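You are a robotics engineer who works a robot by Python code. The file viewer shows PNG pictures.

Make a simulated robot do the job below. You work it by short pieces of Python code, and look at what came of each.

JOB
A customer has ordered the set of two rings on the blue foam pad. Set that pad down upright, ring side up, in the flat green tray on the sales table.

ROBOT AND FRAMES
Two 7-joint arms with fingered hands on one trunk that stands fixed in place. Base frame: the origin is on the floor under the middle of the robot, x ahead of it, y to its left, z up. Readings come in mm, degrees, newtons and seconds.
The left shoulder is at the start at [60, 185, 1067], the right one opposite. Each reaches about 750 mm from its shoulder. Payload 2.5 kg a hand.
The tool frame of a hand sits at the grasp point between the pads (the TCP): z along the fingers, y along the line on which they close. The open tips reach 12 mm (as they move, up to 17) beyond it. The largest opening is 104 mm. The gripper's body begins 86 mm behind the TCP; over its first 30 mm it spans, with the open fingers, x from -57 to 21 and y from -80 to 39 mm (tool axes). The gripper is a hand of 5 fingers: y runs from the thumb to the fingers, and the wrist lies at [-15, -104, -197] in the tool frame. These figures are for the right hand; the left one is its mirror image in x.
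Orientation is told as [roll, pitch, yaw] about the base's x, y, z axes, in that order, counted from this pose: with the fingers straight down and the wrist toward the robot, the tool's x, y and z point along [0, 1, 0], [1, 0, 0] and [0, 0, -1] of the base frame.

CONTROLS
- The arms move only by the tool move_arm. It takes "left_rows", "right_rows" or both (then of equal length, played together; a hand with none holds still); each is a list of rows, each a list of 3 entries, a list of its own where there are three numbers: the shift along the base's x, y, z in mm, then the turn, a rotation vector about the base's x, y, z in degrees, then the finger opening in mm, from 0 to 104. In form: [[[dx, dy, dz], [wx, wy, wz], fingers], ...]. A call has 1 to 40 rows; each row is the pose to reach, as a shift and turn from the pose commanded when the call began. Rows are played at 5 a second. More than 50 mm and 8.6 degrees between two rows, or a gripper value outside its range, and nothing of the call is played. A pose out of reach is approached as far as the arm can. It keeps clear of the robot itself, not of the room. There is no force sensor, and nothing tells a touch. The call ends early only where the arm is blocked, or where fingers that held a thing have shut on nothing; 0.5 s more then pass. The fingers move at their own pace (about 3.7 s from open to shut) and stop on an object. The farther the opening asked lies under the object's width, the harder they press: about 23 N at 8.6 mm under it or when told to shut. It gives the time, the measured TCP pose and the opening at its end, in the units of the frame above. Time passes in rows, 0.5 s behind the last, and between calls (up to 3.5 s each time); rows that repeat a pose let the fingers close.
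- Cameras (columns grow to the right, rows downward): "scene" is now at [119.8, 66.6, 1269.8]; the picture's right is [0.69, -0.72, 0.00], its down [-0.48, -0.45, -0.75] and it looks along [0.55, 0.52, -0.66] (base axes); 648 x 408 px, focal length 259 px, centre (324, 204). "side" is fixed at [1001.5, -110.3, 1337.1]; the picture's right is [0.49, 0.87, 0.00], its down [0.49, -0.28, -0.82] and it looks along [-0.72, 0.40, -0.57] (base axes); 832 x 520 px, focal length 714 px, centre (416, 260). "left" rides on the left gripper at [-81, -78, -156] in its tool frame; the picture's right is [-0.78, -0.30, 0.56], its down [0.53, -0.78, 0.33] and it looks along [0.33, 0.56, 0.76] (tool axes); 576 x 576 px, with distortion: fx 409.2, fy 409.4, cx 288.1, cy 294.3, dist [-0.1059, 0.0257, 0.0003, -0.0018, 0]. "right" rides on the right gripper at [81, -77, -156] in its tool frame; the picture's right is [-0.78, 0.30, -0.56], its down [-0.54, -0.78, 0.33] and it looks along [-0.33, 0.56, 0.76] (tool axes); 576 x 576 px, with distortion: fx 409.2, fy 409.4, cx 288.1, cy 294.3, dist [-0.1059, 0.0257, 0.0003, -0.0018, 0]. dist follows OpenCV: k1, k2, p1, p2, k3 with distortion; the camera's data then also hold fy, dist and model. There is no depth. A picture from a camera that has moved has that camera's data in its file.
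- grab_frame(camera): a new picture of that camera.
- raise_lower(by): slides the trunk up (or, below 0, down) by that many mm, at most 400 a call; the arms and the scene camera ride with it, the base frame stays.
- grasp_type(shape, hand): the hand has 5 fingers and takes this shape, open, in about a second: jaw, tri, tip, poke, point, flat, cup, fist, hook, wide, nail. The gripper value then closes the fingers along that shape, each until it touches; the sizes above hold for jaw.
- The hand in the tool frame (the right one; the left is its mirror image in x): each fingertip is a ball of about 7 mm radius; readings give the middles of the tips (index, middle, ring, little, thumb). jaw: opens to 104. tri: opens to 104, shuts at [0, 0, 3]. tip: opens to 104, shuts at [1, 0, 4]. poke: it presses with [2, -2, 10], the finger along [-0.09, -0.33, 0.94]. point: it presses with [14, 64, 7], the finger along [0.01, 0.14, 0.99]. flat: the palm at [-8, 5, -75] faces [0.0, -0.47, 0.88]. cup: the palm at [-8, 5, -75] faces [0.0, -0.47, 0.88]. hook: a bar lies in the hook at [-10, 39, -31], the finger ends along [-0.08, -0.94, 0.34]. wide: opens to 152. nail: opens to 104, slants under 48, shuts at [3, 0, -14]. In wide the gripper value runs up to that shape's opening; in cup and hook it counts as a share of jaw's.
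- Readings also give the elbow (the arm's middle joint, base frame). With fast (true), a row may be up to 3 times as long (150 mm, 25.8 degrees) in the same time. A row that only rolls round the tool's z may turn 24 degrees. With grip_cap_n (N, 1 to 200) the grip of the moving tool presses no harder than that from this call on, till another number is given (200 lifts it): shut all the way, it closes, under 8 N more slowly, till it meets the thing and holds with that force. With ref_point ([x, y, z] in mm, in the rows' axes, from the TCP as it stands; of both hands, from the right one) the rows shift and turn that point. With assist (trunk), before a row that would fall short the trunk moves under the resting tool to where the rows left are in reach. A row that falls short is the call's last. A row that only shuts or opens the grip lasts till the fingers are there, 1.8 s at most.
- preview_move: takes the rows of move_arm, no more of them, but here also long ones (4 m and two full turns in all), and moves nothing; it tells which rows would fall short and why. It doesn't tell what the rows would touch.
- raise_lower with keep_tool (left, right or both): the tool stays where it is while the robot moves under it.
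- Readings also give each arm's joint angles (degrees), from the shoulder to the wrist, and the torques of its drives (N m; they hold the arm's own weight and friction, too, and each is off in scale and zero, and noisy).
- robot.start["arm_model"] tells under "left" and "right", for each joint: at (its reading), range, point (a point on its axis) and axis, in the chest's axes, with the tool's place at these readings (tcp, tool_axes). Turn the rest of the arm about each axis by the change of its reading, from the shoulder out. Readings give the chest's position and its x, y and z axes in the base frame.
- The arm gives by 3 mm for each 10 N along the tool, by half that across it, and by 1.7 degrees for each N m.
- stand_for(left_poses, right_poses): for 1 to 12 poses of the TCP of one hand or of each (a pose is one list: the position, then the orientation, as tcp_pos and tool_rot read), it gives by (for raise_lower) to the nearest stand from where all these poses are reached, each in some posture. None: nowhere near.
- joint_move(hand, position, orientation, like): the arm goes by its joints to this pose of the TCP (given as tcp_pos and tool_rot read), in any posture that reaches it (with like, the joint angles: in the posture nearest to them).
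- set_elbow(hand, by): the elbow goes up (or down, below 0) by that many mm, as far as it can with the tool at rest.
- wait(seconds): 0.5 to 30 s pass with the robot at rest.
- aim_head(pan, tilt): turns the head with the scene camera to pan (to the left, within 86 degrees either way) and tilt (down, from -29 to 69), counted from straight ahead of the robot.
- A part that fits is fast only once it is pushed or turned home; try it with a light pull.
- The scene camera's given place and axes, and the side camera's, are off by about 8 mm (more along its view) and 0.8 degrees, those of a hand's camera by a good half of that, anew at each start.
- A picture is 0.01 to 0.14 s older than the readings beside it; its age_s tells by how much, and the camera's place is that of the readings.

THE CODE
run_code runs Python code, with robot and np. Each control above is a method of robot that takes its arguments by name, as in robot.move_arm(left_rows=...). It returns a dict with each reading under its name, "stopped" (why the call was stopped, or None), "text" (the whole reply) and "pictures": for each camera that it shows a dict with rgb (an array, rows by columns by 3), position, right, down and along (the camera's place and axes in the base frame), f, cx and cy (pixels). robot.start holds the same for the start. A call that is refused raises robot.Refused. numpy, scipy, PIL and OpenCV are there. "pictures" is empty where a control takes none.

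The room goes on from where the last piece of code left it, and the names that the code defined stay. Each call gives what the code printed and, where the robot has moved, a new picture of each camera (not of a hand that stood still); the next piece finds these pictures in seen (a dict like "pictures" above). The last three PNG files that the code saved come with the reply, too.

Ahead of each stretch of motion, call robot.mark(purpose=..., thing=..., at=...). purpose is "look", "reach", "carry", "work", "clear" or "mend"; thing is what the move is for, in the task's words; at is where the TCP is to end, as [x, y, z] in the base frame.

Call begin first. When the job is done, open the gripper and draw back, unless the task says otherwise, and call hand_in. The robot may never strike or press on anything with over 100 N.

Request:
begin()

```text
The code runs in /workdir/runs/start0.
clock: 0.0
left_tcp_pos: [263.5, 380.1, 968.1]
left_tool_rot: [0.0, 0.1, 0.0]
left_grip_width: 103.3
left_shape: jaw
left_fingertips: [[-5.4, 58.3, 3.2], [11.5, 58.6, 4.2], [27.8, 59.6, -0.8], [42.3, 57.0, -18.8], [0.2, -58.6, 2.5]]
left_joint angles: [-37.6, 60.6, 85.9, 132.2, 90.7, -101.9, 13.1]
left_joint torques: [1.81, 4.39, 2.25, -0.06, -0.14, 0.96, -0.02]
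left_elbow: [-10.6, 431.4, 972.6]
right_tcp_pos: [415.2, 78.6, 1036.5]
right_tool_rot: [-0.1, 0.1, 0.0]
right_grip_width: 103.8
right_shape: jaw
right_fingertips: [[5.8, 58.6, 2.8], [-11.5, 59.1, 4.3], [-28.0, 59.7, -0.1], [-42.8, 57.6, -18.8], [-0.2, -59.3, 2.0]]
right_joint angles: [118.2, 5.7, -83.4, 93.7, -98.4, 96.2, -92.9]
right_joint torques: [8.08, 2.53, 4.37, -1.03, -0.7, 0.09, 0.0]
right_elbow: [295.0, -190.9, 1196.3]
trunk travel left (down, up): [-622.0, 228.0]
chest position: [2.4, 2.1, 1066.7]
chest axes: [[1.0, 0.0004, -0.0024], [-0.0004, 1.0, -0.0022], [0.0024, 0.0022, 1.0]]
head pan, tilt: [43.6, 40.9]
at 0 s; pictures: scene, right, left, side
```

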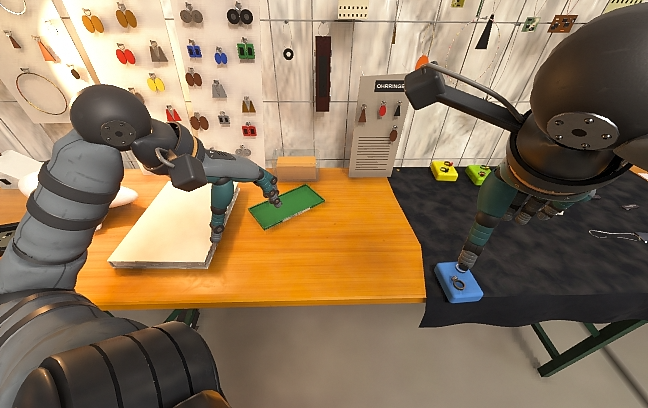

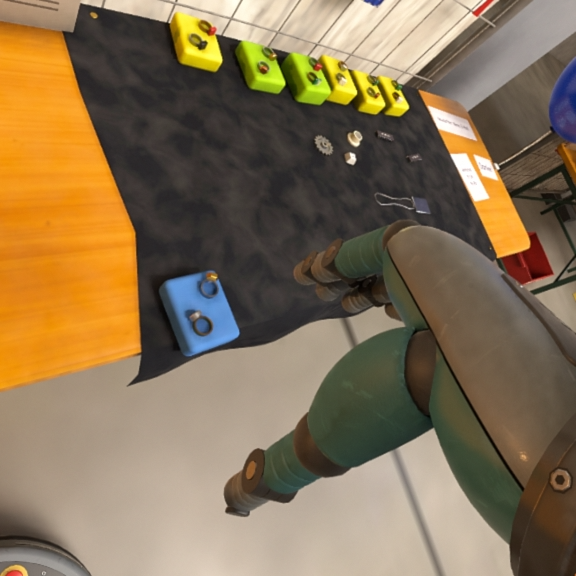

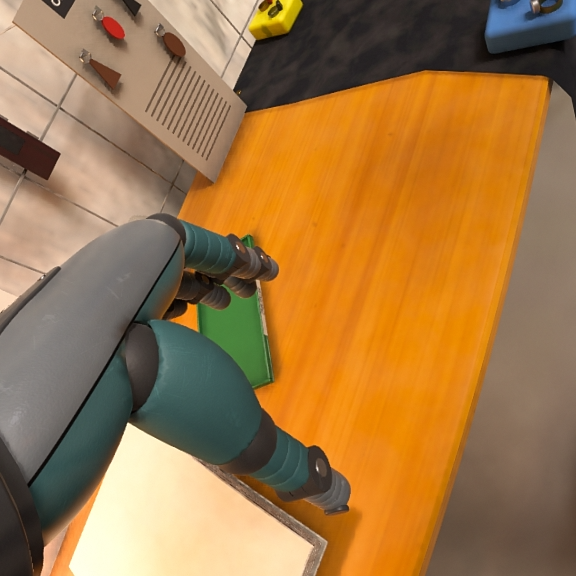

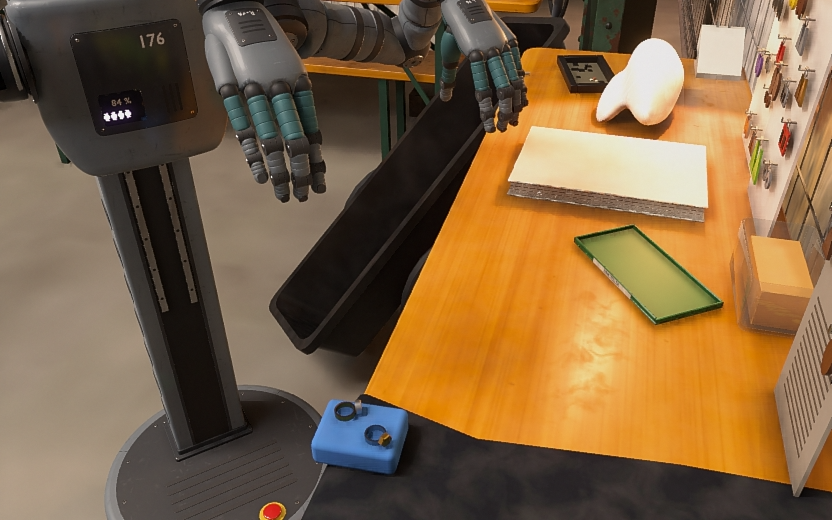

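```python
from PIL import Image
import cv2
S=robot.start
P0=S['pictures']
for k,v in P0.items():
    print(k,{a:(b if a!='rgb' else b.shape) for a,b in v.items()})
print(S['arm_model'])
def crop(p,box,sc,name):
    im=Image.fromarray(p['rgb']).crop(box); im=im.resize((im.width*sc,im.height*sc),Image.BICUBIC); im.save(name)
crop(P0['side'],(290,380,430,490),7,'a.png')
crop(P0['right'],(140,250,260,370),8,'b.png')
crop(P0['scene'],(410,240,510,320),9,'c.png')
```

```text
scene {'position': array([ 119.8,   66.6, 1269.8]), 'right': array([ 0.6902, -0.7236,  0.    ]), 'down': array([-0.4755, -0.4535, -0.7538]), 'along': array([ 0.5455,  0.5203, -0.6571]), 'f': 259.3, 'cx': 324.0, 'cy': 204.0, 'age_s': 0.034, 'rgb': (408, 648, 3)}
right {'position': array([ 337.9,  159.5, 1194.4]), 'right': array([ 0.2986, -0.7762,  0.5554]), 'down': array([-0.7774, -0.5353, -0.3302]), 'along': array([ 0.5536, -0.3332, -0.7632]), 'f': 409.2, 'cx': 288.1, 'cy': 294.3, 'fy': 409.4, 'dist': array([-0.1059,  0.0257,  0.0003, -0.0018,  0.    ]), 'model': 'radial', 'age_s': 0.041, 'rgb': (576, 576, 3)}
left {'position': array([ 187.2,  298.7, 1124.6]), 'right': array([-0.2969, -0.7768, -0.5553]), 'down': array([-0.7772,  0.5346, -0.3322]), 'along': array([ 0.5549,  0.333 , -0.7624]), 'f': 409.2, 'cx': 288.1, 'cy': 294.3, 'fy': 409.4, 'dist': array([-0.1059,  0.0257,  0.0003, -0.0018,  0.    ]), 'model': 'radial', 'age_s': 0.038, 'rgb': (576, 576, 3)}
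side {'position': array([1001.5, -110.3, 1337.1]), 'right': array([0.4901, 0.8716, 0.    ]), 'down': array([ 0.4946, -0.2781, -0.8234]), 'along': array([-0.7177,  0.4036, -0.5674]), 'f': 714.3, 'cx': 416.0, 'cy': 260.0, 'age_s': 0.061, 'rgb': (520, 832, 3)}
{'left': {'at': [-37.6, 60.63, 85.92, 132.24, 90.65, -101.92, 13.15], 'range': [[-66.0, 170.0], [-23.0, 147.0], [-147.0, 147.0], [2.0, 144.0], [-164.0, 164.0], [-115.0, 115.0], [-172.0, 172.0]], 'point': [[57.5, 122.4, 0.4], [57.5, 182.6, 0.5], [33.3, 253.3, -30.9], [-11.4, 427.9, -91.1], [43.8, 429.0, -27.7], [153.7, 389.9, 100.5], [187.0, 390.1, 56.7]], 'axis': [[0.0, -1.0, -0.0022], [0.7937, 0.0014, -0.6083], [0.2983, -0.8724, 0.3873], [0.7539, -0.0335, -0.6561], [-0.6339, 0.2253, -0.7399], [-0.1811, -0.9733, -0.1412], [-0.6048, -0.003, 0.7964]], 'slides': [False, False, False, False, False, False, False], 'tcp': [258.9, 375.7, -96.4], 'tool_axes': [[0.0, 1.0, 0.0038], [1.0, 0.0, 0.0038], [0.0038, 0.0038, -1.0]]}, 'right': {'at': [118.21, 5.7, -83.38, 93.74, -98.41, 96.16, -92.9], 'range': [[-66.0, 170.0], [-23.0, 147.0], [-147.0, 147.0], [2.0, 144.0], [-164.0, 164.0], [-115.0, 115.0], [-172.0, 172.0]], 'point': [[57.5, -127.2, -0.2], [57.5, -187.4, -0.3], [128.4, -195.5, 37.9], [294.5, -194.7, 130.2], [310.0, -114.5, 149.6], [305.7, 57.6, 170.3], [338.9, 57.8, 126.4]], 'axis': [[0.0, -1.0, -0.0022], [0.4748, 0.002, -0.8801], [0.8757, -0.1004, 0.4723], [-0.4818, -0.1166, 0.8685], [-0.0251, 0.9925, 0.1194], [-0.7961, 0.0524, -0.6029], [0.6038, 0.0031, -0.7971]], 'slides': [False, False, False, False, False, False, False], 'tcp': [410.6, 73.4, -26.7], 'tool_axes': [[-0.0005, 1.0, 0.0035], [1.0, 0.0005, 0.0026], [0.0026, 0.0035, -1.0]]}}
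at 0 s; pictures: a.png, b.png, c.png
```

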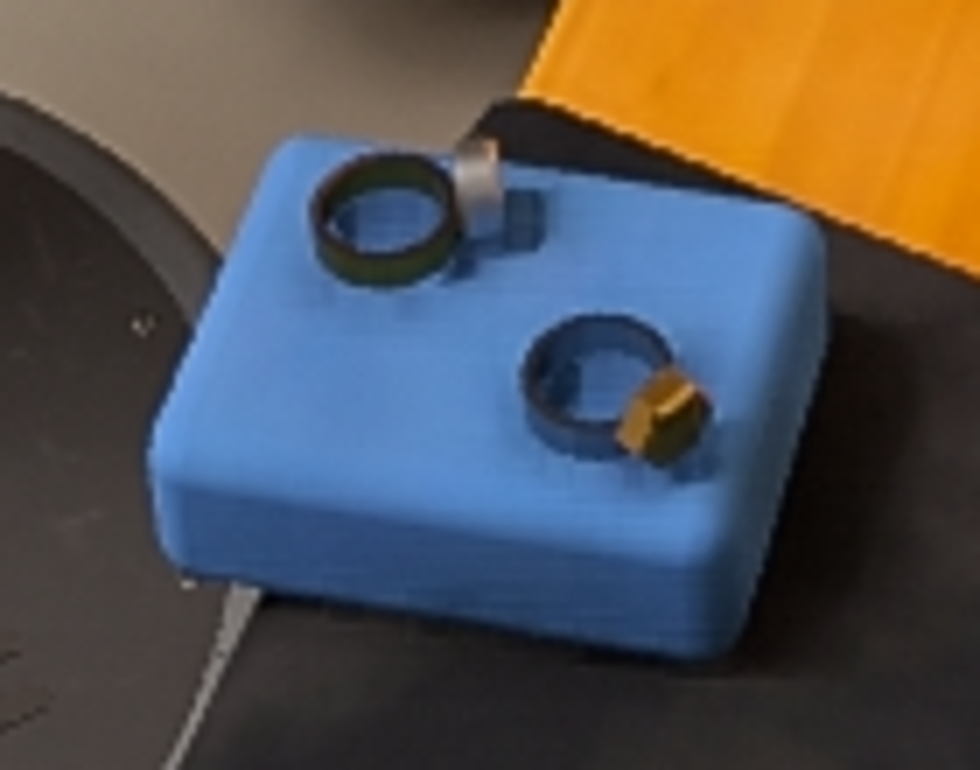

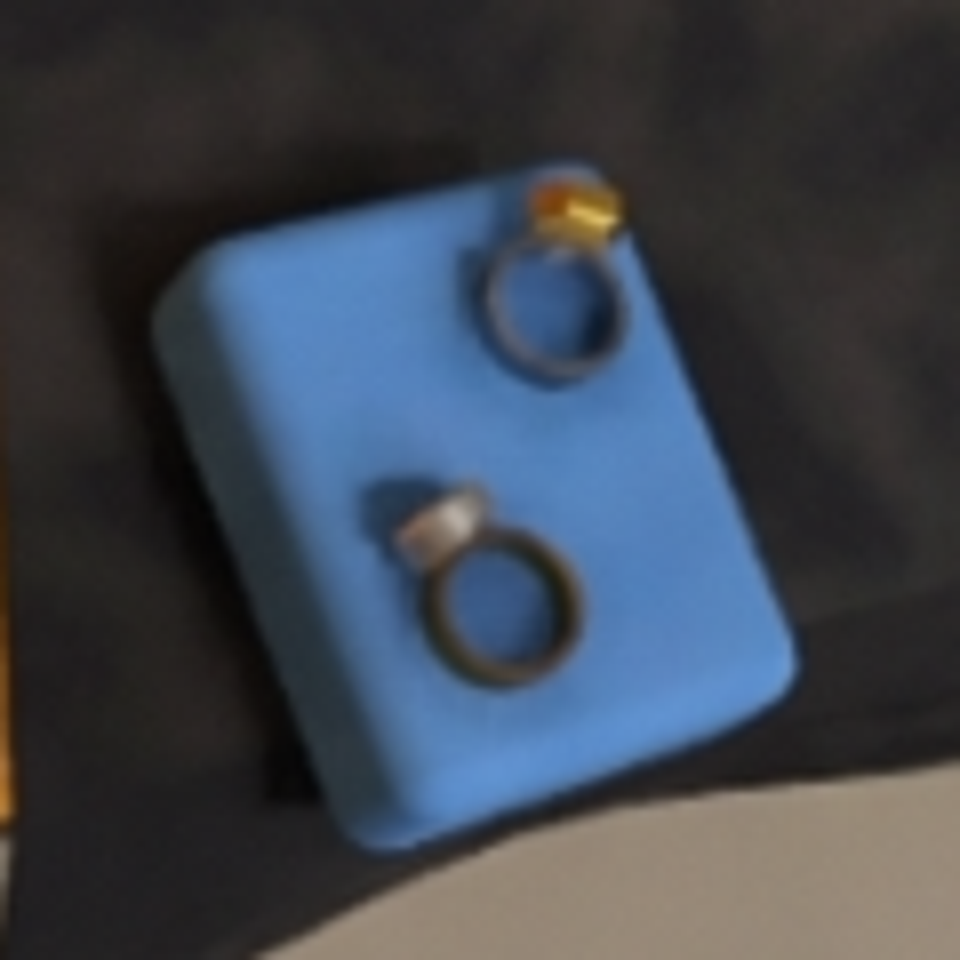

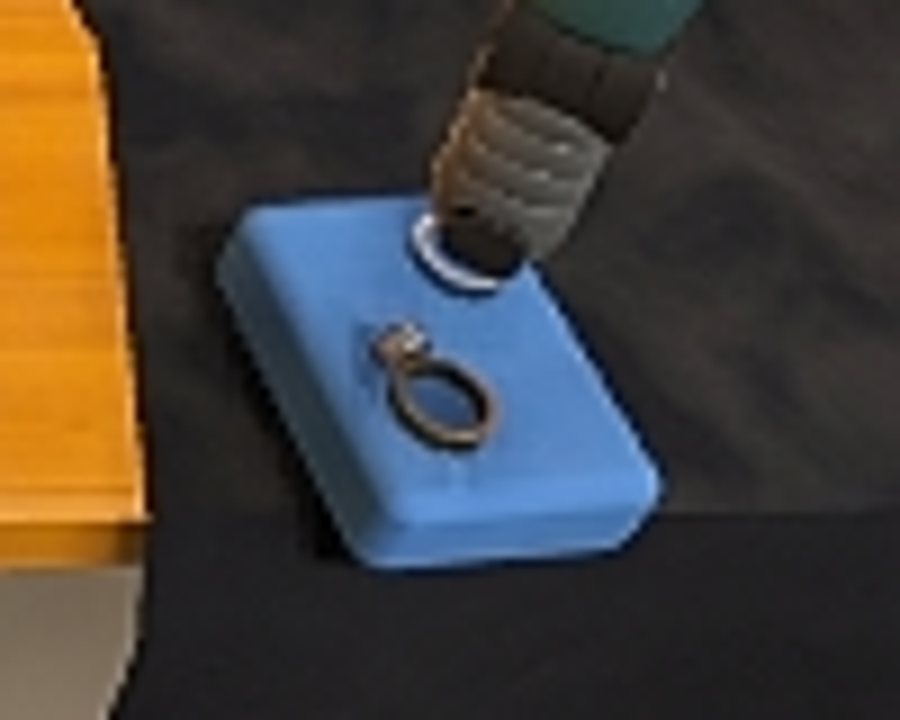

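```python
from scipy.optimize import least_squares
from scipy.spatial.transform import Rotation as Rot
def ray(p,u,v):
    if 'dist' in p:
        K=np.array([[p['f'],0,p['cx']],[0,p['fy'],p['cy']],[0,0,1]])
        x,y=cv2.undistortPointsIter(np.array([[[u,v]]],float),K,np.array(p['dist']),None,None,(3,100,1e-9))[0,0]
    else:
        x,y=(u-p['cx'])/p['f'],(v-p['cy'])/p['f']
    d=x*p['right']+y*p['down']+p['along']
    return np.array(p['position']),d/np.linalg.norm(d)
def proj(p,X):
    X=np.atleast_2d(X)-p['position']
    c=np.stack([X@p['right'],X@p['down'],X@p['along']],1)
    if 'dist' in p:
        K=np.array([[p['f'],0,p['cx']],[0,p['fy'],p['cy']],[0,0,1]])
        return cv2.projectPoints(c,np.zeros(3),np.zeros(3),K,np.array(p['dist']))[0][:,0]
    return np.stack([p['cx']+p['f']*c[:,0]/c[:,2],p['cy']+p['f']*c[:,1]/c[:,2]],1)
def tri(obs):
    A=np.zeros((3,3));b=np.zeros(3)
    R=[ray(*o) for o in obs]
    for o,d in R:
        M=np.eye(3)-np.outer(d,d);A+=M;b+=M@o
    X=np.linalg.solve(A,b)
    return X.round(1),[round(float(np.linalg.norm(np.cross(X-o,d))),1) for o,d in R]
def onz(p,u,v,z):
    o,d=ray(p,u,v);return (o+d*(z-o[2])/d[2]).round(1)
sd,rt,sc,lf=P0['side'],P0['right'],P0['scene'],P0['left']
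A=lambda u,v:(sd,290+u/7,380+v/7)
B=lambda u,v:(rt,140+u/8,250+v/8)
C=lambda u,v:(sc,410+u/9,240+v/9)
print('ring1',tri([A(385,207),B(505,603),C(443,398)]),tri([A(385,207),B(505,603)]))
print('ring2',tri([A(598,372),B(557,305)]))
print('gold',tri([A(663,415),B(577,212)]))
print('silver',tri([A(478,185),B(445,523),C(402,345)]))
print('cloth corner',tri([A(520,95),(rt,141.5,354),C(148,520),(lf,549,77)]))
print('cloth kink',tri([(sd,478,439),(rt,135.5,232),(sc,421,245),(lf,425,70)]))
crop(sd,(560,210,740,340),6,'a.png')
crop(sc,(235,170,340,240),9,'b.png')
crop(lf,(170,220,310,400),6,'c.png')
```

```text
ring1 (array([522.5,  70.7, 802.8]), [5.7, 3.6, 4.7]) (array([524.6,  71.9, 806.6]), [3.7, 3.7])
ring2 (array([567.3,  84.3, 806.5]), [4.0, 4.0])
gold (array([580.3,  88. , 808.5]), [3.7, 3.7])
silver (array([527.3,  83.2, 805.1]), [5.9, 3.4, 4.5])
cloth corner (array([478. , 109.3, 767.1]), [8.4, 4.9, 8.4, 5.5])
cloth kink (array([596.9, 184.1, 769.3]), [5.6, 4.6, 5.7, 3.9])
at 0 s; pictures: a.png, b.png, c.png
```

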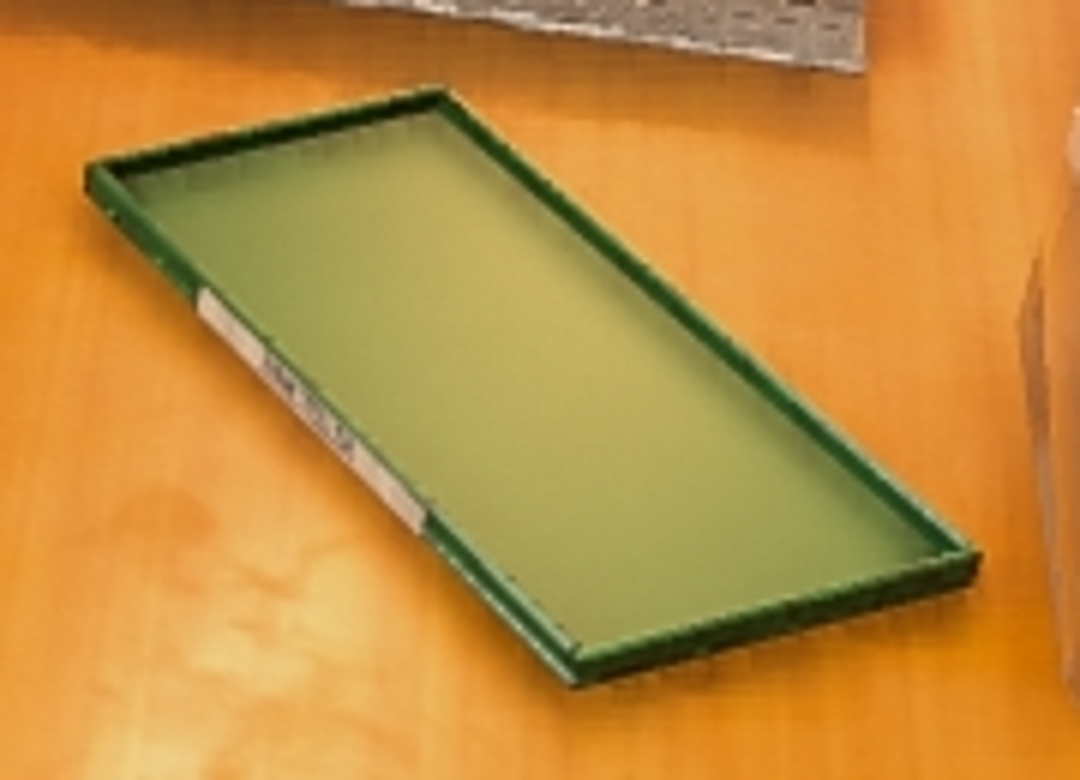

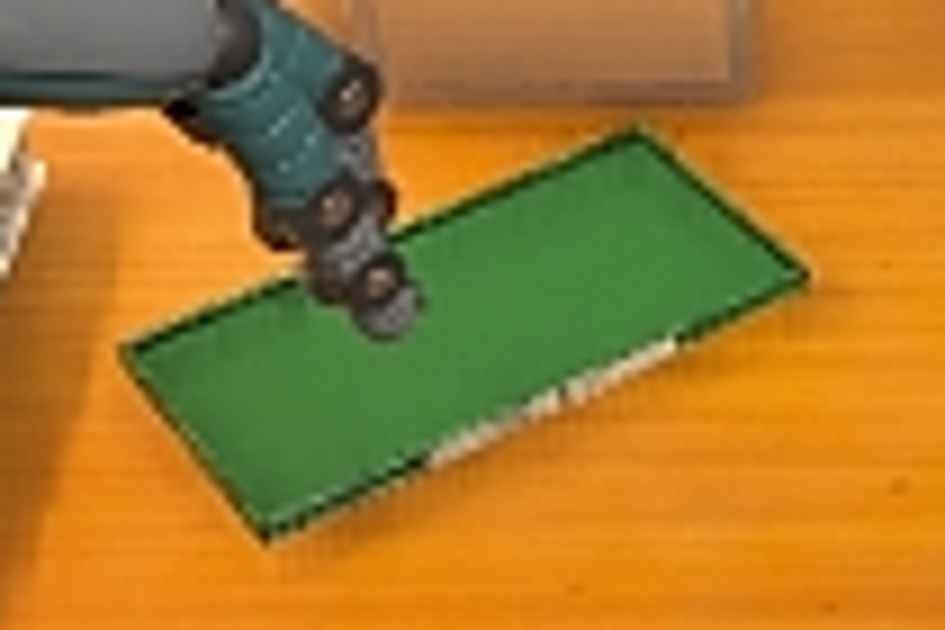

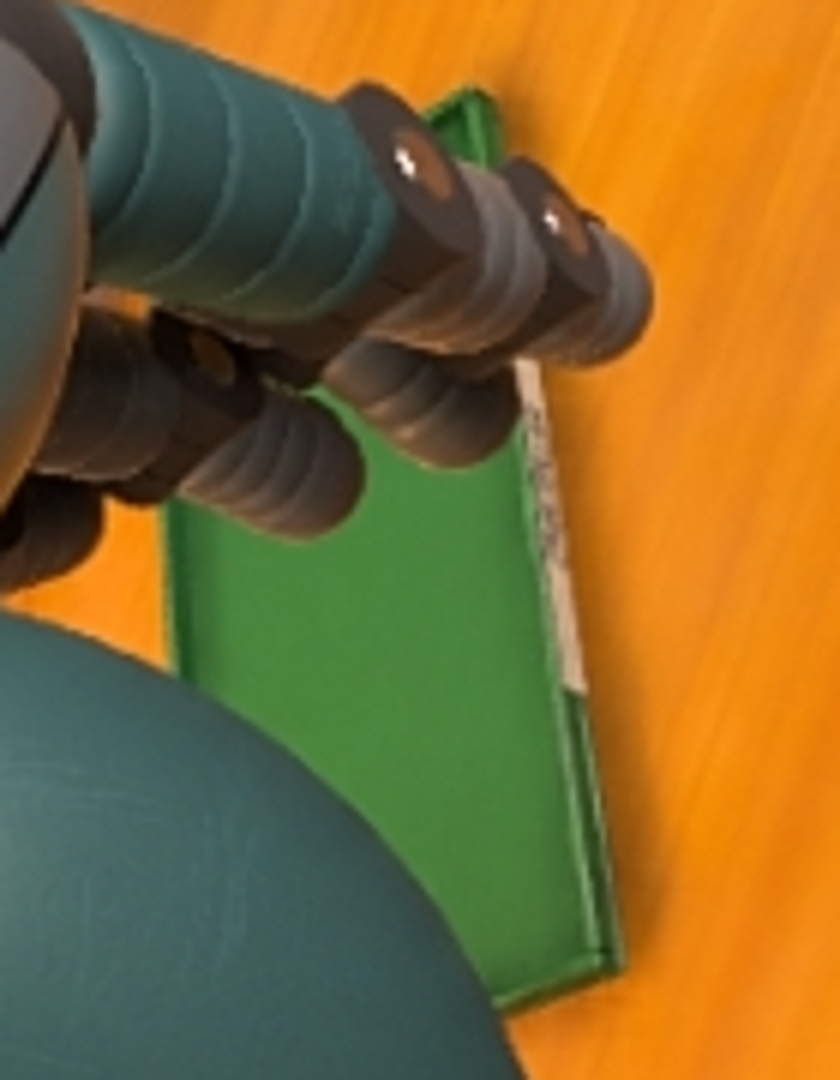

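```python
A2=lambda u,v:(sd,560+u/6,210+v/6)
C2=lambda u,v:(sc,235+u/9,170+v/9)
L2=lambda u,v:(lf,170+u/6,220+v/6)
T={'t_nl':[A2(85,165),C2(265,537),L2(608,955)],
   't_fl':[A2(443,85),C2(118,349)],
   't_fr':[A2(982,552),C2(637,122)],
   't_nr':[A2(577,660),C2(812,270),L2(478,85)]}
for k,v in T.items(): print(k,tri(v))
def toolR(rpy):
    R0=np.array([[0,1,0],[1,0,0],[0,0,-1]],float).T
    return Rot.from_euler('xyz',rpy,degrees=True).as_matrix()@R0
def tips(r,h):
    return np.array(r[h+'_tcp_pos'])+np.array(r[h+'_fingertips'])@toolR(r[h+'_tool_rot']).T
from PIL import ImageDraw
def overlay(p,pts,box,s,name,rad=3):
    im=Image.fromarray(p['rgb']).crop(box); im=im.resize((im.width*s,im.height*s),Image.BICUBIC)
    d=ImageDraw.Draw(im)
    for u,v in proj(p,pts):
        u=(u-box[0])*s;v=(v-box[1])*s
        d.ellipse([u-rad,v-rad,u+rad,v+rad],fill='red')
    im.save(name)
al=np.vstack([tips(S,'left'),tips(S,'right')])
overlay(sd,al,(220,60,550,220),4,'a.png')
overlay(sc,al,(190,170,500,300),4,'b.png')
overlay(rt,tips(S,'right'),(200,220,420,540),3,'c.png')
```

```text
t_nl (array([357.5, 506.8, 775.7]), [7.3, 8.1, 5.3])
t_fl (array([370.6, 611.8, 773.1]), [6.5, 6.5])
t_fr (array([567.6, 578.2, 773.9]), [5.7, 5.7])
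t_nr (array([552.6, 473.7, 775.9]), [6.8, 6.2, 3.2])
at 0 s; pictures: a.png, b.png, c.png
```

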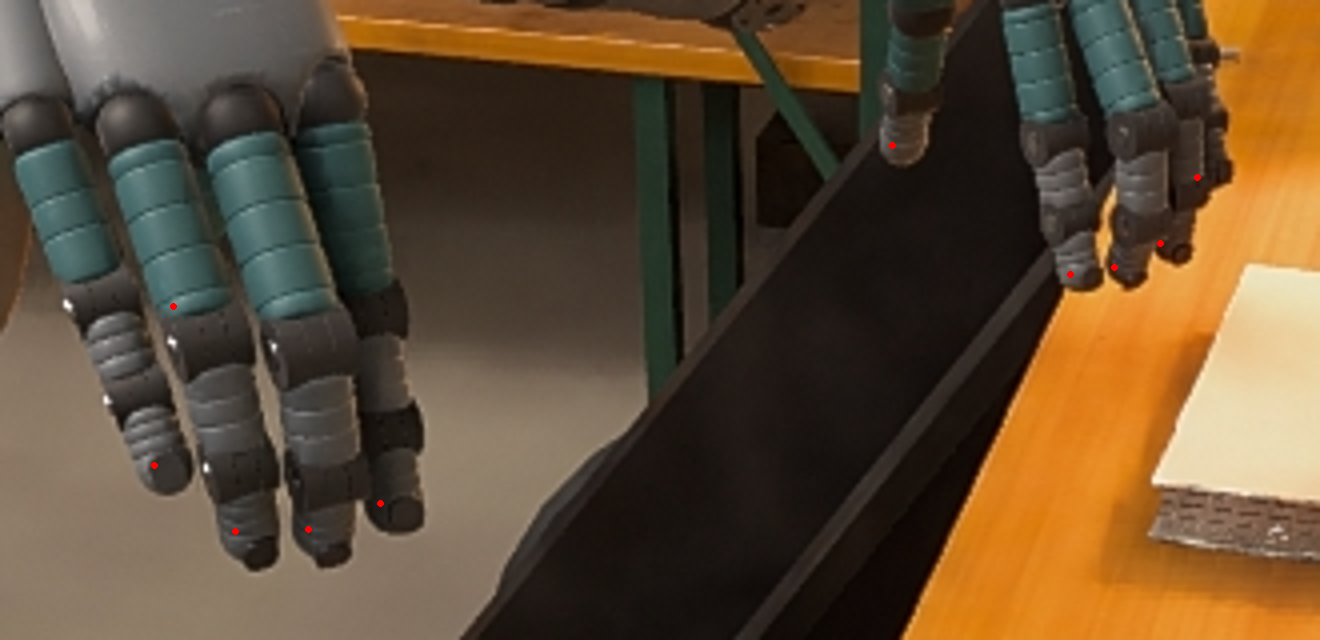

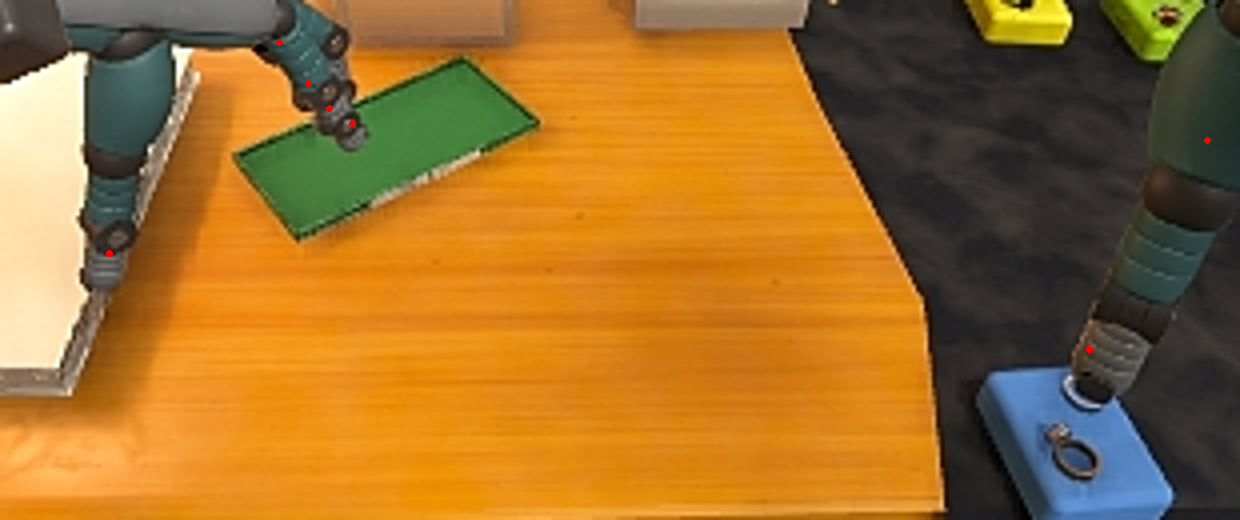

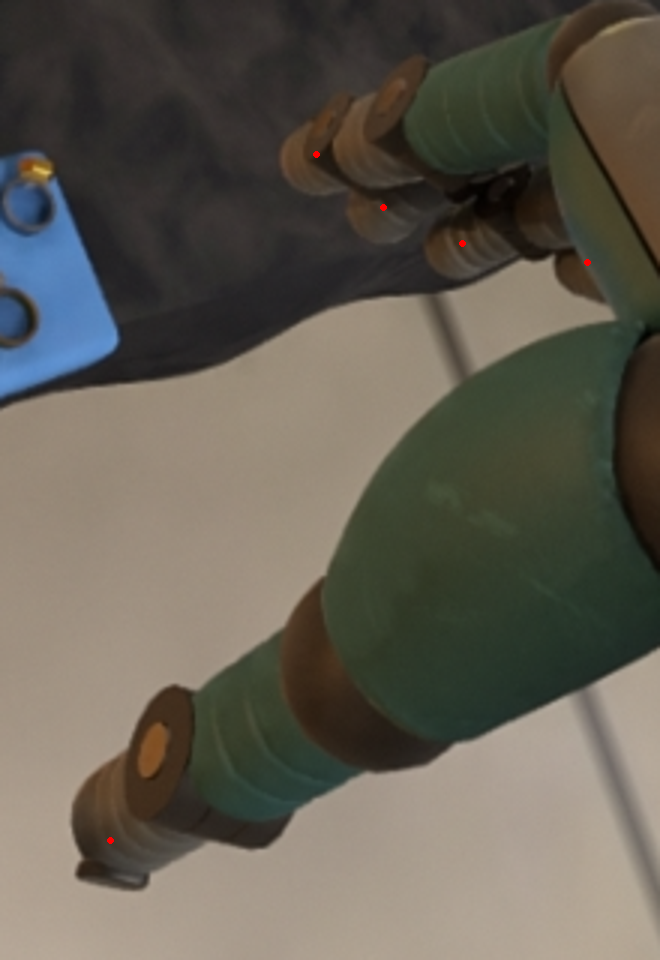

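```python
tl,tr=tips(S,'left'),tips(S,'right')
A3=lambda u,v:(sd,220+u/4,60+v/4)
C3=lambda u,v:(sc,190+u/4,170+v/4)
B3=lambda u,v:(rt,200+u/3,220+v/3)
known=[(A3(396,507),tr[0]),(A3(324,535),tr[1]),(A3(250,537),tr[2]),(A3(163,466),tr[3]),(A3(1078,270),tl[0]),(A3(1127,266),tl[1]),(A3(1173,243),tl[2]),(A3(903,143),tl[4]),
(C3(104,270),tl[4]),(C3(351,135),tl[0]),(C3(1110,365),tr[4]),
(B3(313,160),tr[0]),(B3(380,210),tr[1]),(B3(458,247),tr[2]),(B3(114,826),tr[4]),
(L2(588,295),tl[0]),(L2(452,400),tl[1]),(L2(298,470),tl[2]),((lf,335,494),tl[4])]
U=dict(T)
U.update(ring1=[A(385,207),B(505,603),C(443,398)],ring2=[A(598,372),B(557,305)],gold=[A(663,415),B(577,212)],silver=[A(478,185),B(445,523),C(402,345)],
 cc=[A(520,95),(rt,141.5,354),C(148,520),(lf,549,77)],ck=[(sd,478,439),(rt,135.5,232),C3(922,298),(lf,425,70)])
names={id(sd):0,id(sc):1,id(rt):2,id(lf):3};cams=[sd,sc,rt,lf]
def adj(p,x):
    q=dict(p);M=np.stack([p['right'],p['down'],p['along']],1)
    q['position']=p['position']+M@x[:3]
    M2=M@Rot.from_rotvec(x[3:6],degrees=True).as_matrix()
    q['right'],q['down'],q['along']=M2.T
    return q
keys=list(U)
x0=np.concatenate([np.zeros(24)]+[tri(U[k])[0] for k in keys])
def res(x):
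    cs=[adj(c,x[6*i:6*i+6]) for i,c in enumerate(cams)];r=[]
    for i in range(4):
        s=1 if i<2 else .55
        r+=list(x[6*i:6*i+6]/(s*np.array([5,5,8,.5,.5,.5])))
    for (p,u,v),X in known:
        i=names[id(p)]
        r+=list((proj(cs[i],X)[0]-[u,v])/(1.5 if i<2 else 3))
    for j,k in enumerate(keys):
        for p,u,v in U[k]:
            r+=list((proj(cs[names[id(p)]],x[24+3*j:27+3*j])[0]-[u,v])/(0.7 if k not in('cc','ck') else 1.5))
    Z=x[24:].reshape(-1,3)[:,2]
    r+=list((Z[:4]-Z[:4].mean())/0.5)+[(Z[-1]-Z[-2])/1,(Z[4]-Z[5])/1]
    return np.array(r)
so=least_squares(res,x0)
print(so.cost,len(so.fun));print(so.x[:24].reshape(4,6).round(2))
PT={k:so.x[24+3*j:27+3*j] for j,k in enumerate(keys)}
for k in PT:print(k,PT[k].round(1))
CX=dict(side=so.x[0:6],scene=so.x[6:12],right=so.x[12:18],left=so.x[18:24])
Q={k:adj(P0[k],CX[k]) for k in CX}
def bluemask(p,box):
    a=p['rgb'].astype(float);m=((a[...,2]-a[...,0])>14)&(a[...,2]>55)
    mm=np.zeros_like(m);mm[box[1]:box[3],box[0]:box[2]]=m[box[1]:box[3],box[0]:box[2]];return mm
for c,pp in (('side',[A(285,135),A(820,205),A(735,550),A(150,470)]),('right',[B(205,250),B(595,150),B(800,680),B(410,825)])):
    print(c,[onz(Q[c],u,v,797) for _,u,v in pp])
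```

```text
14.831144082304792 124
[[ 1.   -0.17  1.49 -0.02 -0.42  0.56]
 [-4.16 -2.82  4.53  0.32  0.52 -0.03]
 [ 0.58 -0.41 -4.98  0.08 -0.22  0.14]
 [ 1.01  2.15 -3.78 -0.02 -0.1   0.26]]
t_nl [357.9 504.1 778.4]
t_fl [373.7 603.4 778.4]
t_fr [568.6 570.  778.4]
t_nr [551.8 471.1 778.2]
ring1 [522.4  71.  806.5]
ring2 [565.4  83.3 806.7]
gold [578.5  87.  808.8]
silver [527.1  83.5 808.6]
cc [476.7 109.7 770.4]
ck [595.8 183.9 770.7]
side [array([493.2,  67.2, 797. ]), array([545.2, 129.2, 797. ]), array([594.9,  88.8, 797. ]), array([542.3,  25.3, 797. ])]
right [array([548.7, 127.2, 797. ]), array([596.6,  87. , 797. ]), array([540.8,  25.5, 797. ]), array([492.9,  66.9, 797. ])]
at 0 s; pictures: none, as the robot has not moved
```

```python
from scipy.spatial import ConvexHull
def contour(p,box,s=4):
    im=cv2.resize(p['rgb'][box[1]:box[3],box[0]:box[2]],None,fx=s,fy=s,interpolation=cv2.INTER_CUBIC).astype(float)
    m=(((im[...,2]-im[...,0])>7)&(im[...,2]>45)).astype(np.uint8)
    m=cv2.morphologyEx(m,cv2.MORPH_OPEN,np.ones((9,9),np.uint8))
    c=max(cv2.findContours(m,cv2.RETR_EXTERNAL,cv2.CHAIN_APPROX_NONE)[0],key=cv2.contourArea)
    return (c[:,0]+.5)/s+box[:2]
sph=np.random.default_rng(0).normal(size=(400,3));sph/=np.linalg.norm(sph,axis=1)[:,None]
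def boxpts(x):
    cx,cy,z0,yaw,L,W,H,r=x
    p=np.sign(sph)*(np.array([L,W,H])/2-r)+r*sph
    return Rot.from_euler('z',yaw,degrees=True).apply(p)+[cx,cy,z0+H/2]
def hulldist(uv,pts):
    e=ConvexHull(uv).equations
    return (pts@e[:,:2].T+e[:,2]).max(1)
ed={'side':[A(*q)[1:] for q in [(295,134),(350,140),(600,173),(760,197),(815,220),(829,300),(795,450),(755,600),(715,657),(600,645),(400,612),(220,583),(172,560),(148,465),(190,350),(250,205)]],
'right':[B(*q)[1:] for q in [(230,238),(400,195),(565,160),(680,370),(760,550),(798,665),(730,730),(600,780),(450,835),(375,852),(320,760),(240,560),(153,325),(180,275)]],
'scene':[C(*q)[1:] for q in [(260,204),(400,197),(570,325),(640,440),(661,490),(610,552),(500,562),(380,569),(320,480),(260,365),(217,270)]]}
def rb(x):
    pts=boxpts(x)
    return np.concatenate([hulldist(proj(Q[c],pts),np.array(ed[c])) for c in ed]+[[(x[2]-771)/3]])
sb=least_squares(rb,[544,77,771,49,80,62,28,5],diff_step=1e-4);print(sb.x.round(1),np.abs(sb.fun).max())
PAD=sb.x
overlay(Q['side'],boxpts(PAD),(290,380,430,490),6,'a.png',1)
print('edge',[onz(Q['scene'],u,v,770) for u,v in [(100,304),(250,301),(425,297.5)]])
print('edge',[onz(Q['side'],u,v,770) for u,v in [(365,393),(430,252),(487,132)]])
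print('stack',[onz(Q['side'],u,v,770) for u,v in [(507,194),(704,222)]])
print('box',[onz(Q['scene'],u,v,770) for u,v in [(275,182),(318,181)]],'stand',[onz(Q['scene'],u,v,770) for u,v in [(349,177),(391,177)]])
TC=np.mean([PT[k] for k in T],0);print(TC)
Image.fromarray(sc['rgb']).resize((1296,816),Image.BICUBIC).save('b.png')
```

```text
[544.2  76.8 770.9  49.1  85.2  65.5  30.9   7.3] 0.7390519095354335
edge [array([  5.4, 583.2, 770. ]), array([217.7, 368.6, 770. ]), array([472.5, 111.1, 770. ])]
edge [array([477.9, 112.6, 770. ]), array([274. , 314.3, 770. ]), array([-20.9, 610.4, 770. ])]
stack [array([192.4, 505.2, 770. ]), array([412.1, 709.2, 770. ])]
box [array([514.1, 658.8, 770. ]), array([615.1, 561.4, 770. ])] stand [array([703.5, 502.3, 770. ]), array([801.3, 400.2, 770. ])]
[463.00539513 537.14748002 778.3318904 ]
at 0 s; pictures: a.png, b.png
```

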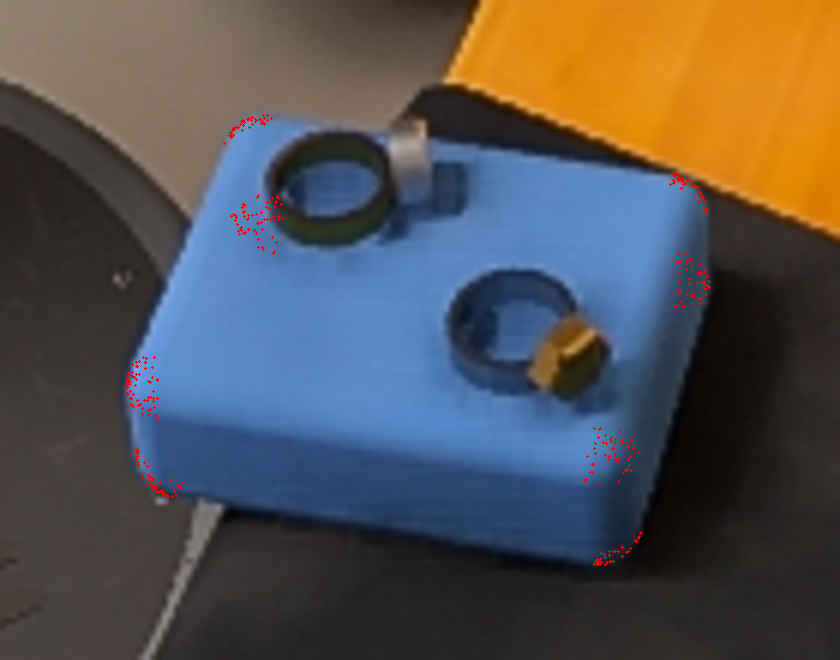

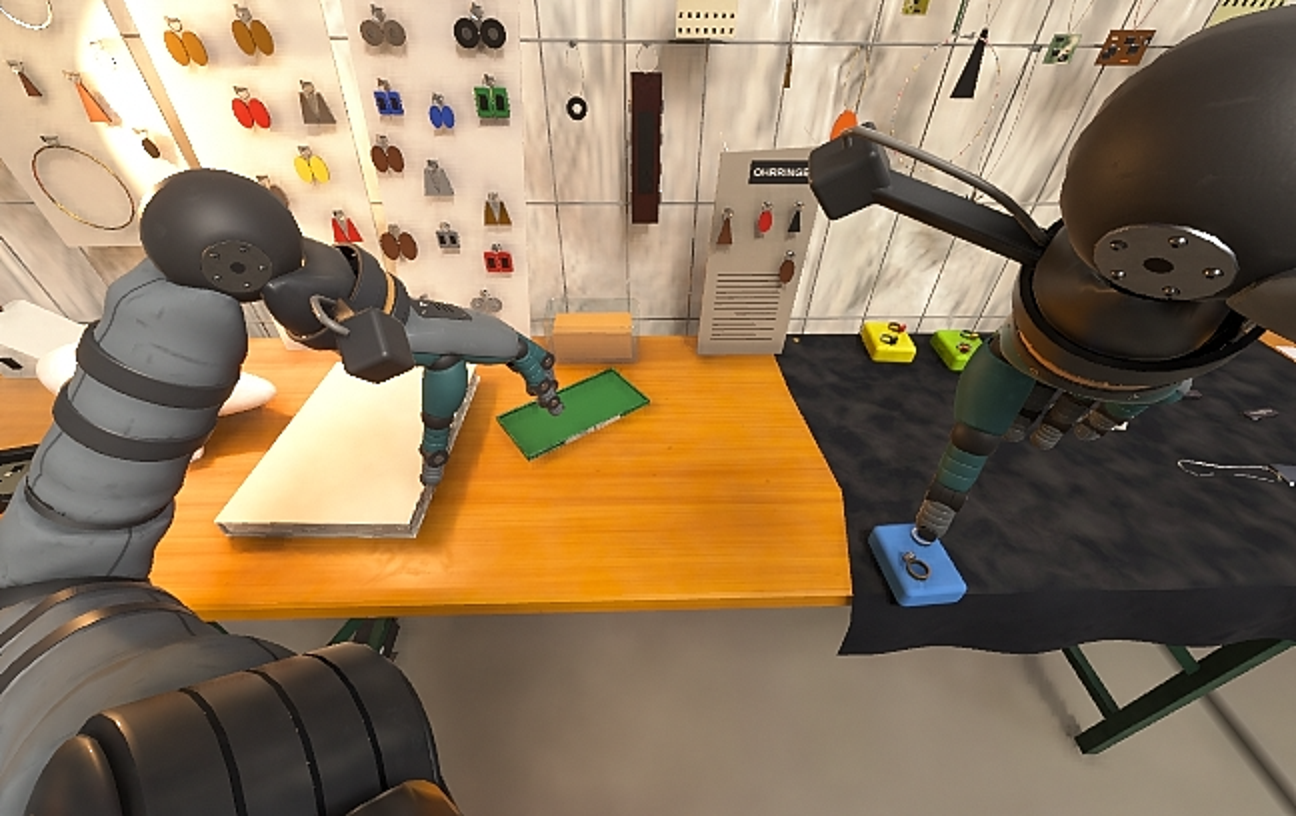

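```python
l0=np.array(S['left_tcp_pos']);r0=np.array(S['right_tcp_pos'])
def row(p,yaw,g,p0=l0,y0=0): return [[float(a) for a in np.array(p)-p0],[0,0,float(yaw-y0)],g]
rr=[[-45,-230,0],[0,0,0],104]
for yg,yp in ((49.1,-9.7),(-40.9,80.3)):
    L=[row((544,77,870),yg,104),row((544,77,792),yg,104),row((544,77,860),yg,104),row((463,537,860),yp,104),row((463,537,794),yp,104)]
    for n in (2,5):
        r=robot.preview_move(left_rows=L[:n],right_rows=[rr]*n);print(r['text']);print()
```

```text
left hand would fall short: row 1, 2 (row 1: joint 1, 2 at its end (1 is at the shoulder); short by 98.0 mm and 11.0 degrees; another posture of the arm reaches the last pose; with assist the robot looks for a place from which the rows are in reach)
left fingertips at the last pose, as now bent (base frame): [[585.0, 116.0, 789.0], [573.0, 128.0, 788.0], [561.0, 140.0, 792.0], [548.0, 147.0, 811.0], [504.0, 31.0, 790.0]]
right fingertips at the last pose, as now bent (base frame): [[427.0, -147.0, 1035.0], [428.0, -164.0, 1034.0], [428.0, -181.0, 1038.0], [426.0, -196.0, 1057.0], [310.0, -153.0, 1037.0]]

left hand would fall short: row 1, 2, 3, 4 (row 1: joint 1, 2 at its end (1 is at the shoulder); short by 98.0 mm and 11.0 degrees; another posture of the arm reaches the last pose; with assist the robot looks for a place from which the rows are in reach)
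left fingertips at the last pose, as now bent (base frame): [[518.0, 520.0, 791.0], [522.0, 537.0, 790.0], [526.0, 553.0, 794.0], [525.0, 569.0, 813.0], [404.0, 546.0, 792.0]]
right fingertips at the last pose, as now bent (base frame): [[427.0, -147.0, 1035.0], [428.0, -164.0, 1034.0], [428.0, -181.0, 1038.0], [426.0, -196.0, 1057.0], [310.0, -153.0, 1037.0]]

left hand would fall short: row 1, 2 (row 1: joint 1, 2 at its end (1 is at the shoulder); short by 12.0 mm and 1.0 degrees; another posture of the arm reaches the last pose; with assist the robot looks for a place from which the rows are in reach)
left fingertips at the last pose, as now bent (base frame): [[583.0, 33.0, 789.0], [595.0, 46.0, 788.0], [607.0, 58.0, 792.0], [614.0, 71.0, 811.0], [498.0, 114.0, 790.0]]
right fingertips at the last pose, as now bent (base frame): [[427.0, -147.0, 1035.0], [428.0, -164.0, 1034.0], [428.0, -181.0, 1038.0], [426.0, -196.0, 1057.0], [310.0, -153.0, 1037.0]]

left hand would fall short: row 1, 2, 3 (row 1: joint 1, 2 at its end (1 is at the shoulder); short by 12.0 mm and 1.0 degrees; another posture of the arm reaches the last pose; with assist the robot looks for a place from which the rows are in reach)
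left fingertips at the last pose, as now bent (base frame): [[478.0, 592.0, 791.0], [461.0, 596.0, 790.0], [444.0, 600.0, 794.0], [429.0, 599.0, 813.0], [452.0, 478.0, 792.0]]
right fingertips at the last pose, as now bent (base frame): [[427.0, -147.0, 1035.0], [428.0, -164.0, 1034.0], [428.0, -181.0, 1038.0], [426.0, -196.0, 1057.0], [310.0, -153.0, 1037.0]]
at 0 s; pictures: scene, side
```

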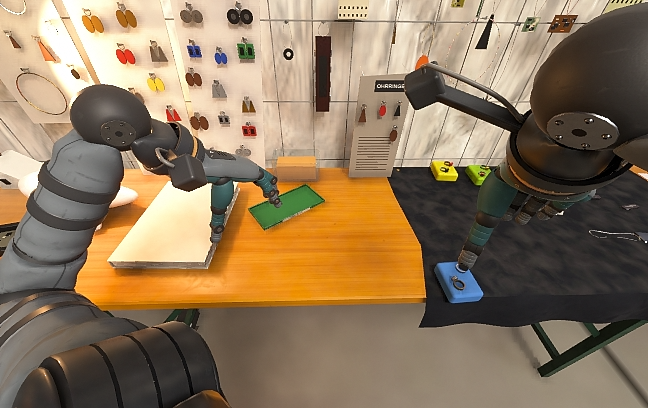

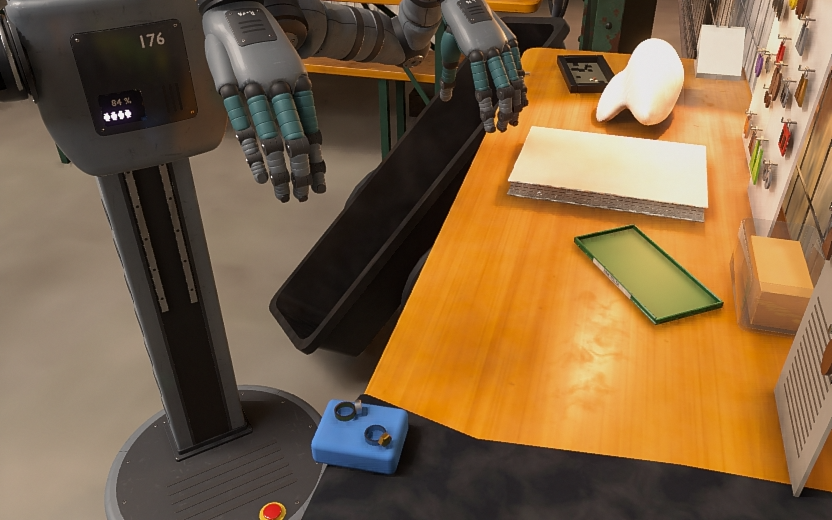

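```python
AM=S['arm_model'];chp=np.array(S['chest position']);chR=np.array(S['chest axes']).T
def fk(h,q,dz=0):
    m=AM[h];R=np.eye(3);t=np.zeros(3);pts=[]
    for i in range(7):
        p=np.array(m['point'][i]);a=np.array(m['axis'][i]);a=a/np.linalg.norm(a)
        pts.append(R@p+t)
        Ri=Rot.from_rotvec(a*np.radians(q[i]-m['at'][i])).as_matrix()
        t=t+R@(p-Ri@p);R=R@Ri
    off=chp+[0,0,dz]
    return chR@(R@np.array(m['tcp'])+t)+off,chR@R@np.array(m['tool_axes']).T,np.array(pts)@chR.T+off
print(fk('left',AM['left']['at']))
def ik(h,p,rpy,q0,dz=0,w=0.02):
    Rt=toolR(rpy);rg=np.array(AM[h]['range'])
    def f(q):
        P,R,_=fk(h,q,dz)
        return np.concatenate([P-p,3*Rot.from_matrix(R@Rt.T).as_rotvec(degrees=True),w*(q-q0)])
    s=least_squares(f,np.clip(q0,rg[:,0]+.1,rg[:,1]-.1),bounds=(rg[:,0],rg[:,1]))
    return s.x,np.linalg.norm(s.fun[:6])
np.set_printoptions(suppress=True,linewidth=160)
for yg in (49.1,-40.9):
    q=np.array(AM['left']['at'])
    for s in np.linspace(0,1,11):
        q,e=ik('left',l0+s*(np.array([544,77,870])-l0),[0,0,yg*s],q)
        print(q.round(0),round(e,1),fk('left',q)[2][3].round(0))
    print()
rng=np.random.default_rng(1)
rg=np.array(AM['left']['range'])
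for p,y in (((544,77,792),49.1),((544,77,792),-40.9),((463,537,794),-9.7),((463,537,794),80.3)):
    print(p,y);out=[]
    for i in range(14):
        q,e=ik('left',np.array(p),[0,0,y],rng.uniform(rg[:,0],rg[:,1])*.7,w=.005)
        if e<1: out.append(np.r_[q,fk('left',q)[2][3]].round(0))
    print(np.array(sorted(out,key=lambda a:(a[5]>0,a[0]))))
```

```text
(array([260.91836, 377.69148, 968.8521 ]), array([[-3.90880000e-04,  1.00000912e+00,  1.39848000e-03],
       [ 1.00000836e+00,  4.08360000e-04,  1.60152000e-03],
       [ 1.60000000e-03,  1.40000000e-03, -1.00001748e+00]]), array([[  59.852  ,  124.52388, 1066.69272],
       [  59.82816,  184.7241 , 1066.66028],
       [  35.52452,  255.34534, 1035.16282],
       [  -9.3898 ,  429.79502,  974.68598],
       [  45.96192,  431.05658, 1037.95108],
       [ 156.18524,  392.28258, 1165.97334],
       [ 189.38004,  392.39954, 1122.09298]]))
[ -38.   61.   85.  131.   90. -101.   13.] 0.0 [ -9. 430. 976.]
[-40.  67.  79. 137.  85. -96.  28.] 0.0 [  5. 440. 996.]
[-43.  76.  73. 140.  78. -91.  44.] 0.0 [  32.  451. 1028.]
[-47.  88.  68. 140.  72. -87.  62.] 0.0 [  72.  455. 1068.]
[-52. 102.  66. 138.  69. -86.  79.] 0.0 [ 123.  445. 1106.]
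[-57. 116.  66. 133.  67. -86.  92.] 0.0 [ 176.  420. 1132.]
[-62. 128.  67. 125.  67. -87. 102.] 0.0 [ 222.  387. 1146.]
[-66. 139.  68. 116.  68. -88. 109.] 0.0 [ 259.  348. 1149.]
[-66. 147.  65. 107.  71. -84. 113.] 9.2 [ 279.  317. 1155.]
[-66. 147.  63. 105.  71. -77. 116.] 40.4 [ 279.  317. 1155.]
[-66. 147.  61. 103.  71. -69. 120.] 72.5 [ 279.  317. 1154.]

[ -38.   61.   85.  131.   90. -101.   13.] 0.0 [ -9. 430. 976.]
[-39.  66.  78. 134.  89. -94.  17.] 0.0 [  4. 439. 992.]
[-41.  72.  72. 134.  87. -86.  20.] 0.0 [  22.  448. 1014.]
[-44.  81.  66. 133.  85. -77.  24.] 0.0 [  48.  454. 1043.]
[-48.  91.  63. 130.  84. -68.  27.] 0.0 [  81.  455. 1074.]
[-52. 101.  61. 126.  83. -60.  29.] 0.0 [ 119.  447. 1100.]
[-57. 111.  61. 121.  83. -53.  30.] 0.0 [ 158.  432. 1119.]
[-62. 120.  62. 114.  85. -48.  28.] 0.0 [ 196.  410. 1129.]
[-66. 129.  63. 106.  88. -44.  24.] 0.0 [ 230.  385. 1133.]
[-66. 139.  58.  96.  97. -37.  17.] 0.0 [ 260.  349. 1144.]
[-66. 147.  53.  88. 108. -30.   7.] 8.6 [ 279.  318. 1151.]

(544, 77, 792) 49.1
[[  41.  -23.   -8.   72.  -46.  -97.   55.  237.   77.  893.]
 [  41.  -23.   -8.   72.  -46.  -97.   55.  237.   77.  893.]
 [  41.  -22.   -9.   72.  -45.  -98.   55.  239.   80.  893.]
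 [  41.  -23.   -8.   72.  -46.  -97.   55.  237.   77.  893.]
 [  42.  -19.  -13.   72.  -40. -100.   58.  244.   92.  891.]
 [  44.  -13.  -23.   72.  -29. -104.   64.  255.  119.  892.]
 [  50.   -2.  -39.   72.   -9. -108.   76.  277.  161.  906.]
 [  55.    3.  -50.   72.    4. -109.   85.  290.  183.  924.]
 [  66.    9.  -68.   72.   24. -106.   97.  309.  209.  962.]
 [  81.   12.  -93.   72.   49.  -96.  111.  325.  220. 1024.]
 [  41.  -23.   -8.   72.  134.   97. -125.  238.   77.  893.]]
(544, 77, 792) -40.9
[[  41.  -16.   14.   82.    5.  -94.  -45.  246.  115.  883.]
 [  42.   10.  -18.   82.   35.  -85.  -19.  253.  223.  881.]
 [  43.   11.  -20.   82.   37.  -84.  -18.  254.  229.  883.]
 [  44.  -23.   24.   82.   -4.  -94.  -53.  247.   87.  897.]
 [  46.   17.  -29.   82.   44.  -79.  -12.  258.  256.  897.]
 [  67.   34.  -71.   82.   68.  -56.    4.  278.  320.  983.]
 [  76.   36.  -85.   82.   75.  -49.    7.  285.  326. 1013.]
 [  49.   22.  -38.   82. -130.   74.  172.  262.  276.  912.]
 [  49.   22.  -38.   82. -130.   74.  172.  262.  276.  912.]
 [  81.   36.  -93.   82. -101.   44. -172.  288.  326. 1031.]
 [ 112.   20. -147.   82.  -44.   12.  167.  305.  266. 1147.]
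 [ 112.   20. -147.   82.  -44.   12.  167.  305.  266. 1147.]]
(463, 537, 794) -9.7
[[ -66.  128.  -13.   48. -141.  -45.  -89.  217.  399. 1116.]
 [ -65.  124.   -5.   48. -154.  -43.  -84.  205.  409. 1113.]
 [  37.   62.  -10.   48.   78.  -69.  -45.  155.  421.  975.]
 [  41.   67.  -24.   48.   89.  -64.  -44.  149.  429.  992.]
 [  62.   74.  -67.   48.  114.  -53.  -47.  146.  439. 1029.]
 [ 101.   36.  132.   48.  -92.  -63.  -99.  269.  355. 1094.]
 [ -66.  128.  -13.   48.   39.   45.   91.  217.  399. 1116.]
 [  41.   46.   25.   48. -137.   84.  127.  192.  385.  942.]
 [  97.   33.  125.   48.   97.   67.   81.  276.  347. 1083.]]
(463, 537, 794) 80.3
[[  37.   44.   -3.   69.    5.  -93.   61.  193.  371.  923.]
 [  39.   51.  -16.   69.   16.  -91.   69.  183.  392.  944.]
 [  41.   25.   24.   69.  -25.  -89.   41.  232.  306.  897.]
 [  41.   26.   23.   69.  -23.  -90.   42.  230.  309.  897.]
 [  60.    5.   62.   69.  -62.  -69.   20.  297.  224.  942.]
 [  66.   66.  -71.   69.   45.  -80.   87.  177.  425. 1022.]
 [  72.    1.   81.   69.  -79.  -56.   15.  318.  207.  988.]
 [  80.    0.   93.   69.  -90.  -48.   14.  326.  205. 1020.]
 [  39.   30.   16.   69.  164.   91. -133.  219.  326.  899.]
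 [  44.   19.   32.   69.  146.   86. -145.  247.  284.  899.]
 [  52.   63.  -47.   69. -145.   85.  -98.  176.  418.  992.]
 [  68.   67.  -75.   69. -134.   79.  -92.  177.  425. 1026.]
 [  93.   66. -111.   69. -121.   71.  -85.  186.  424. 1065.]]
at 0 s; pictures: none, as the robot has not moved
```

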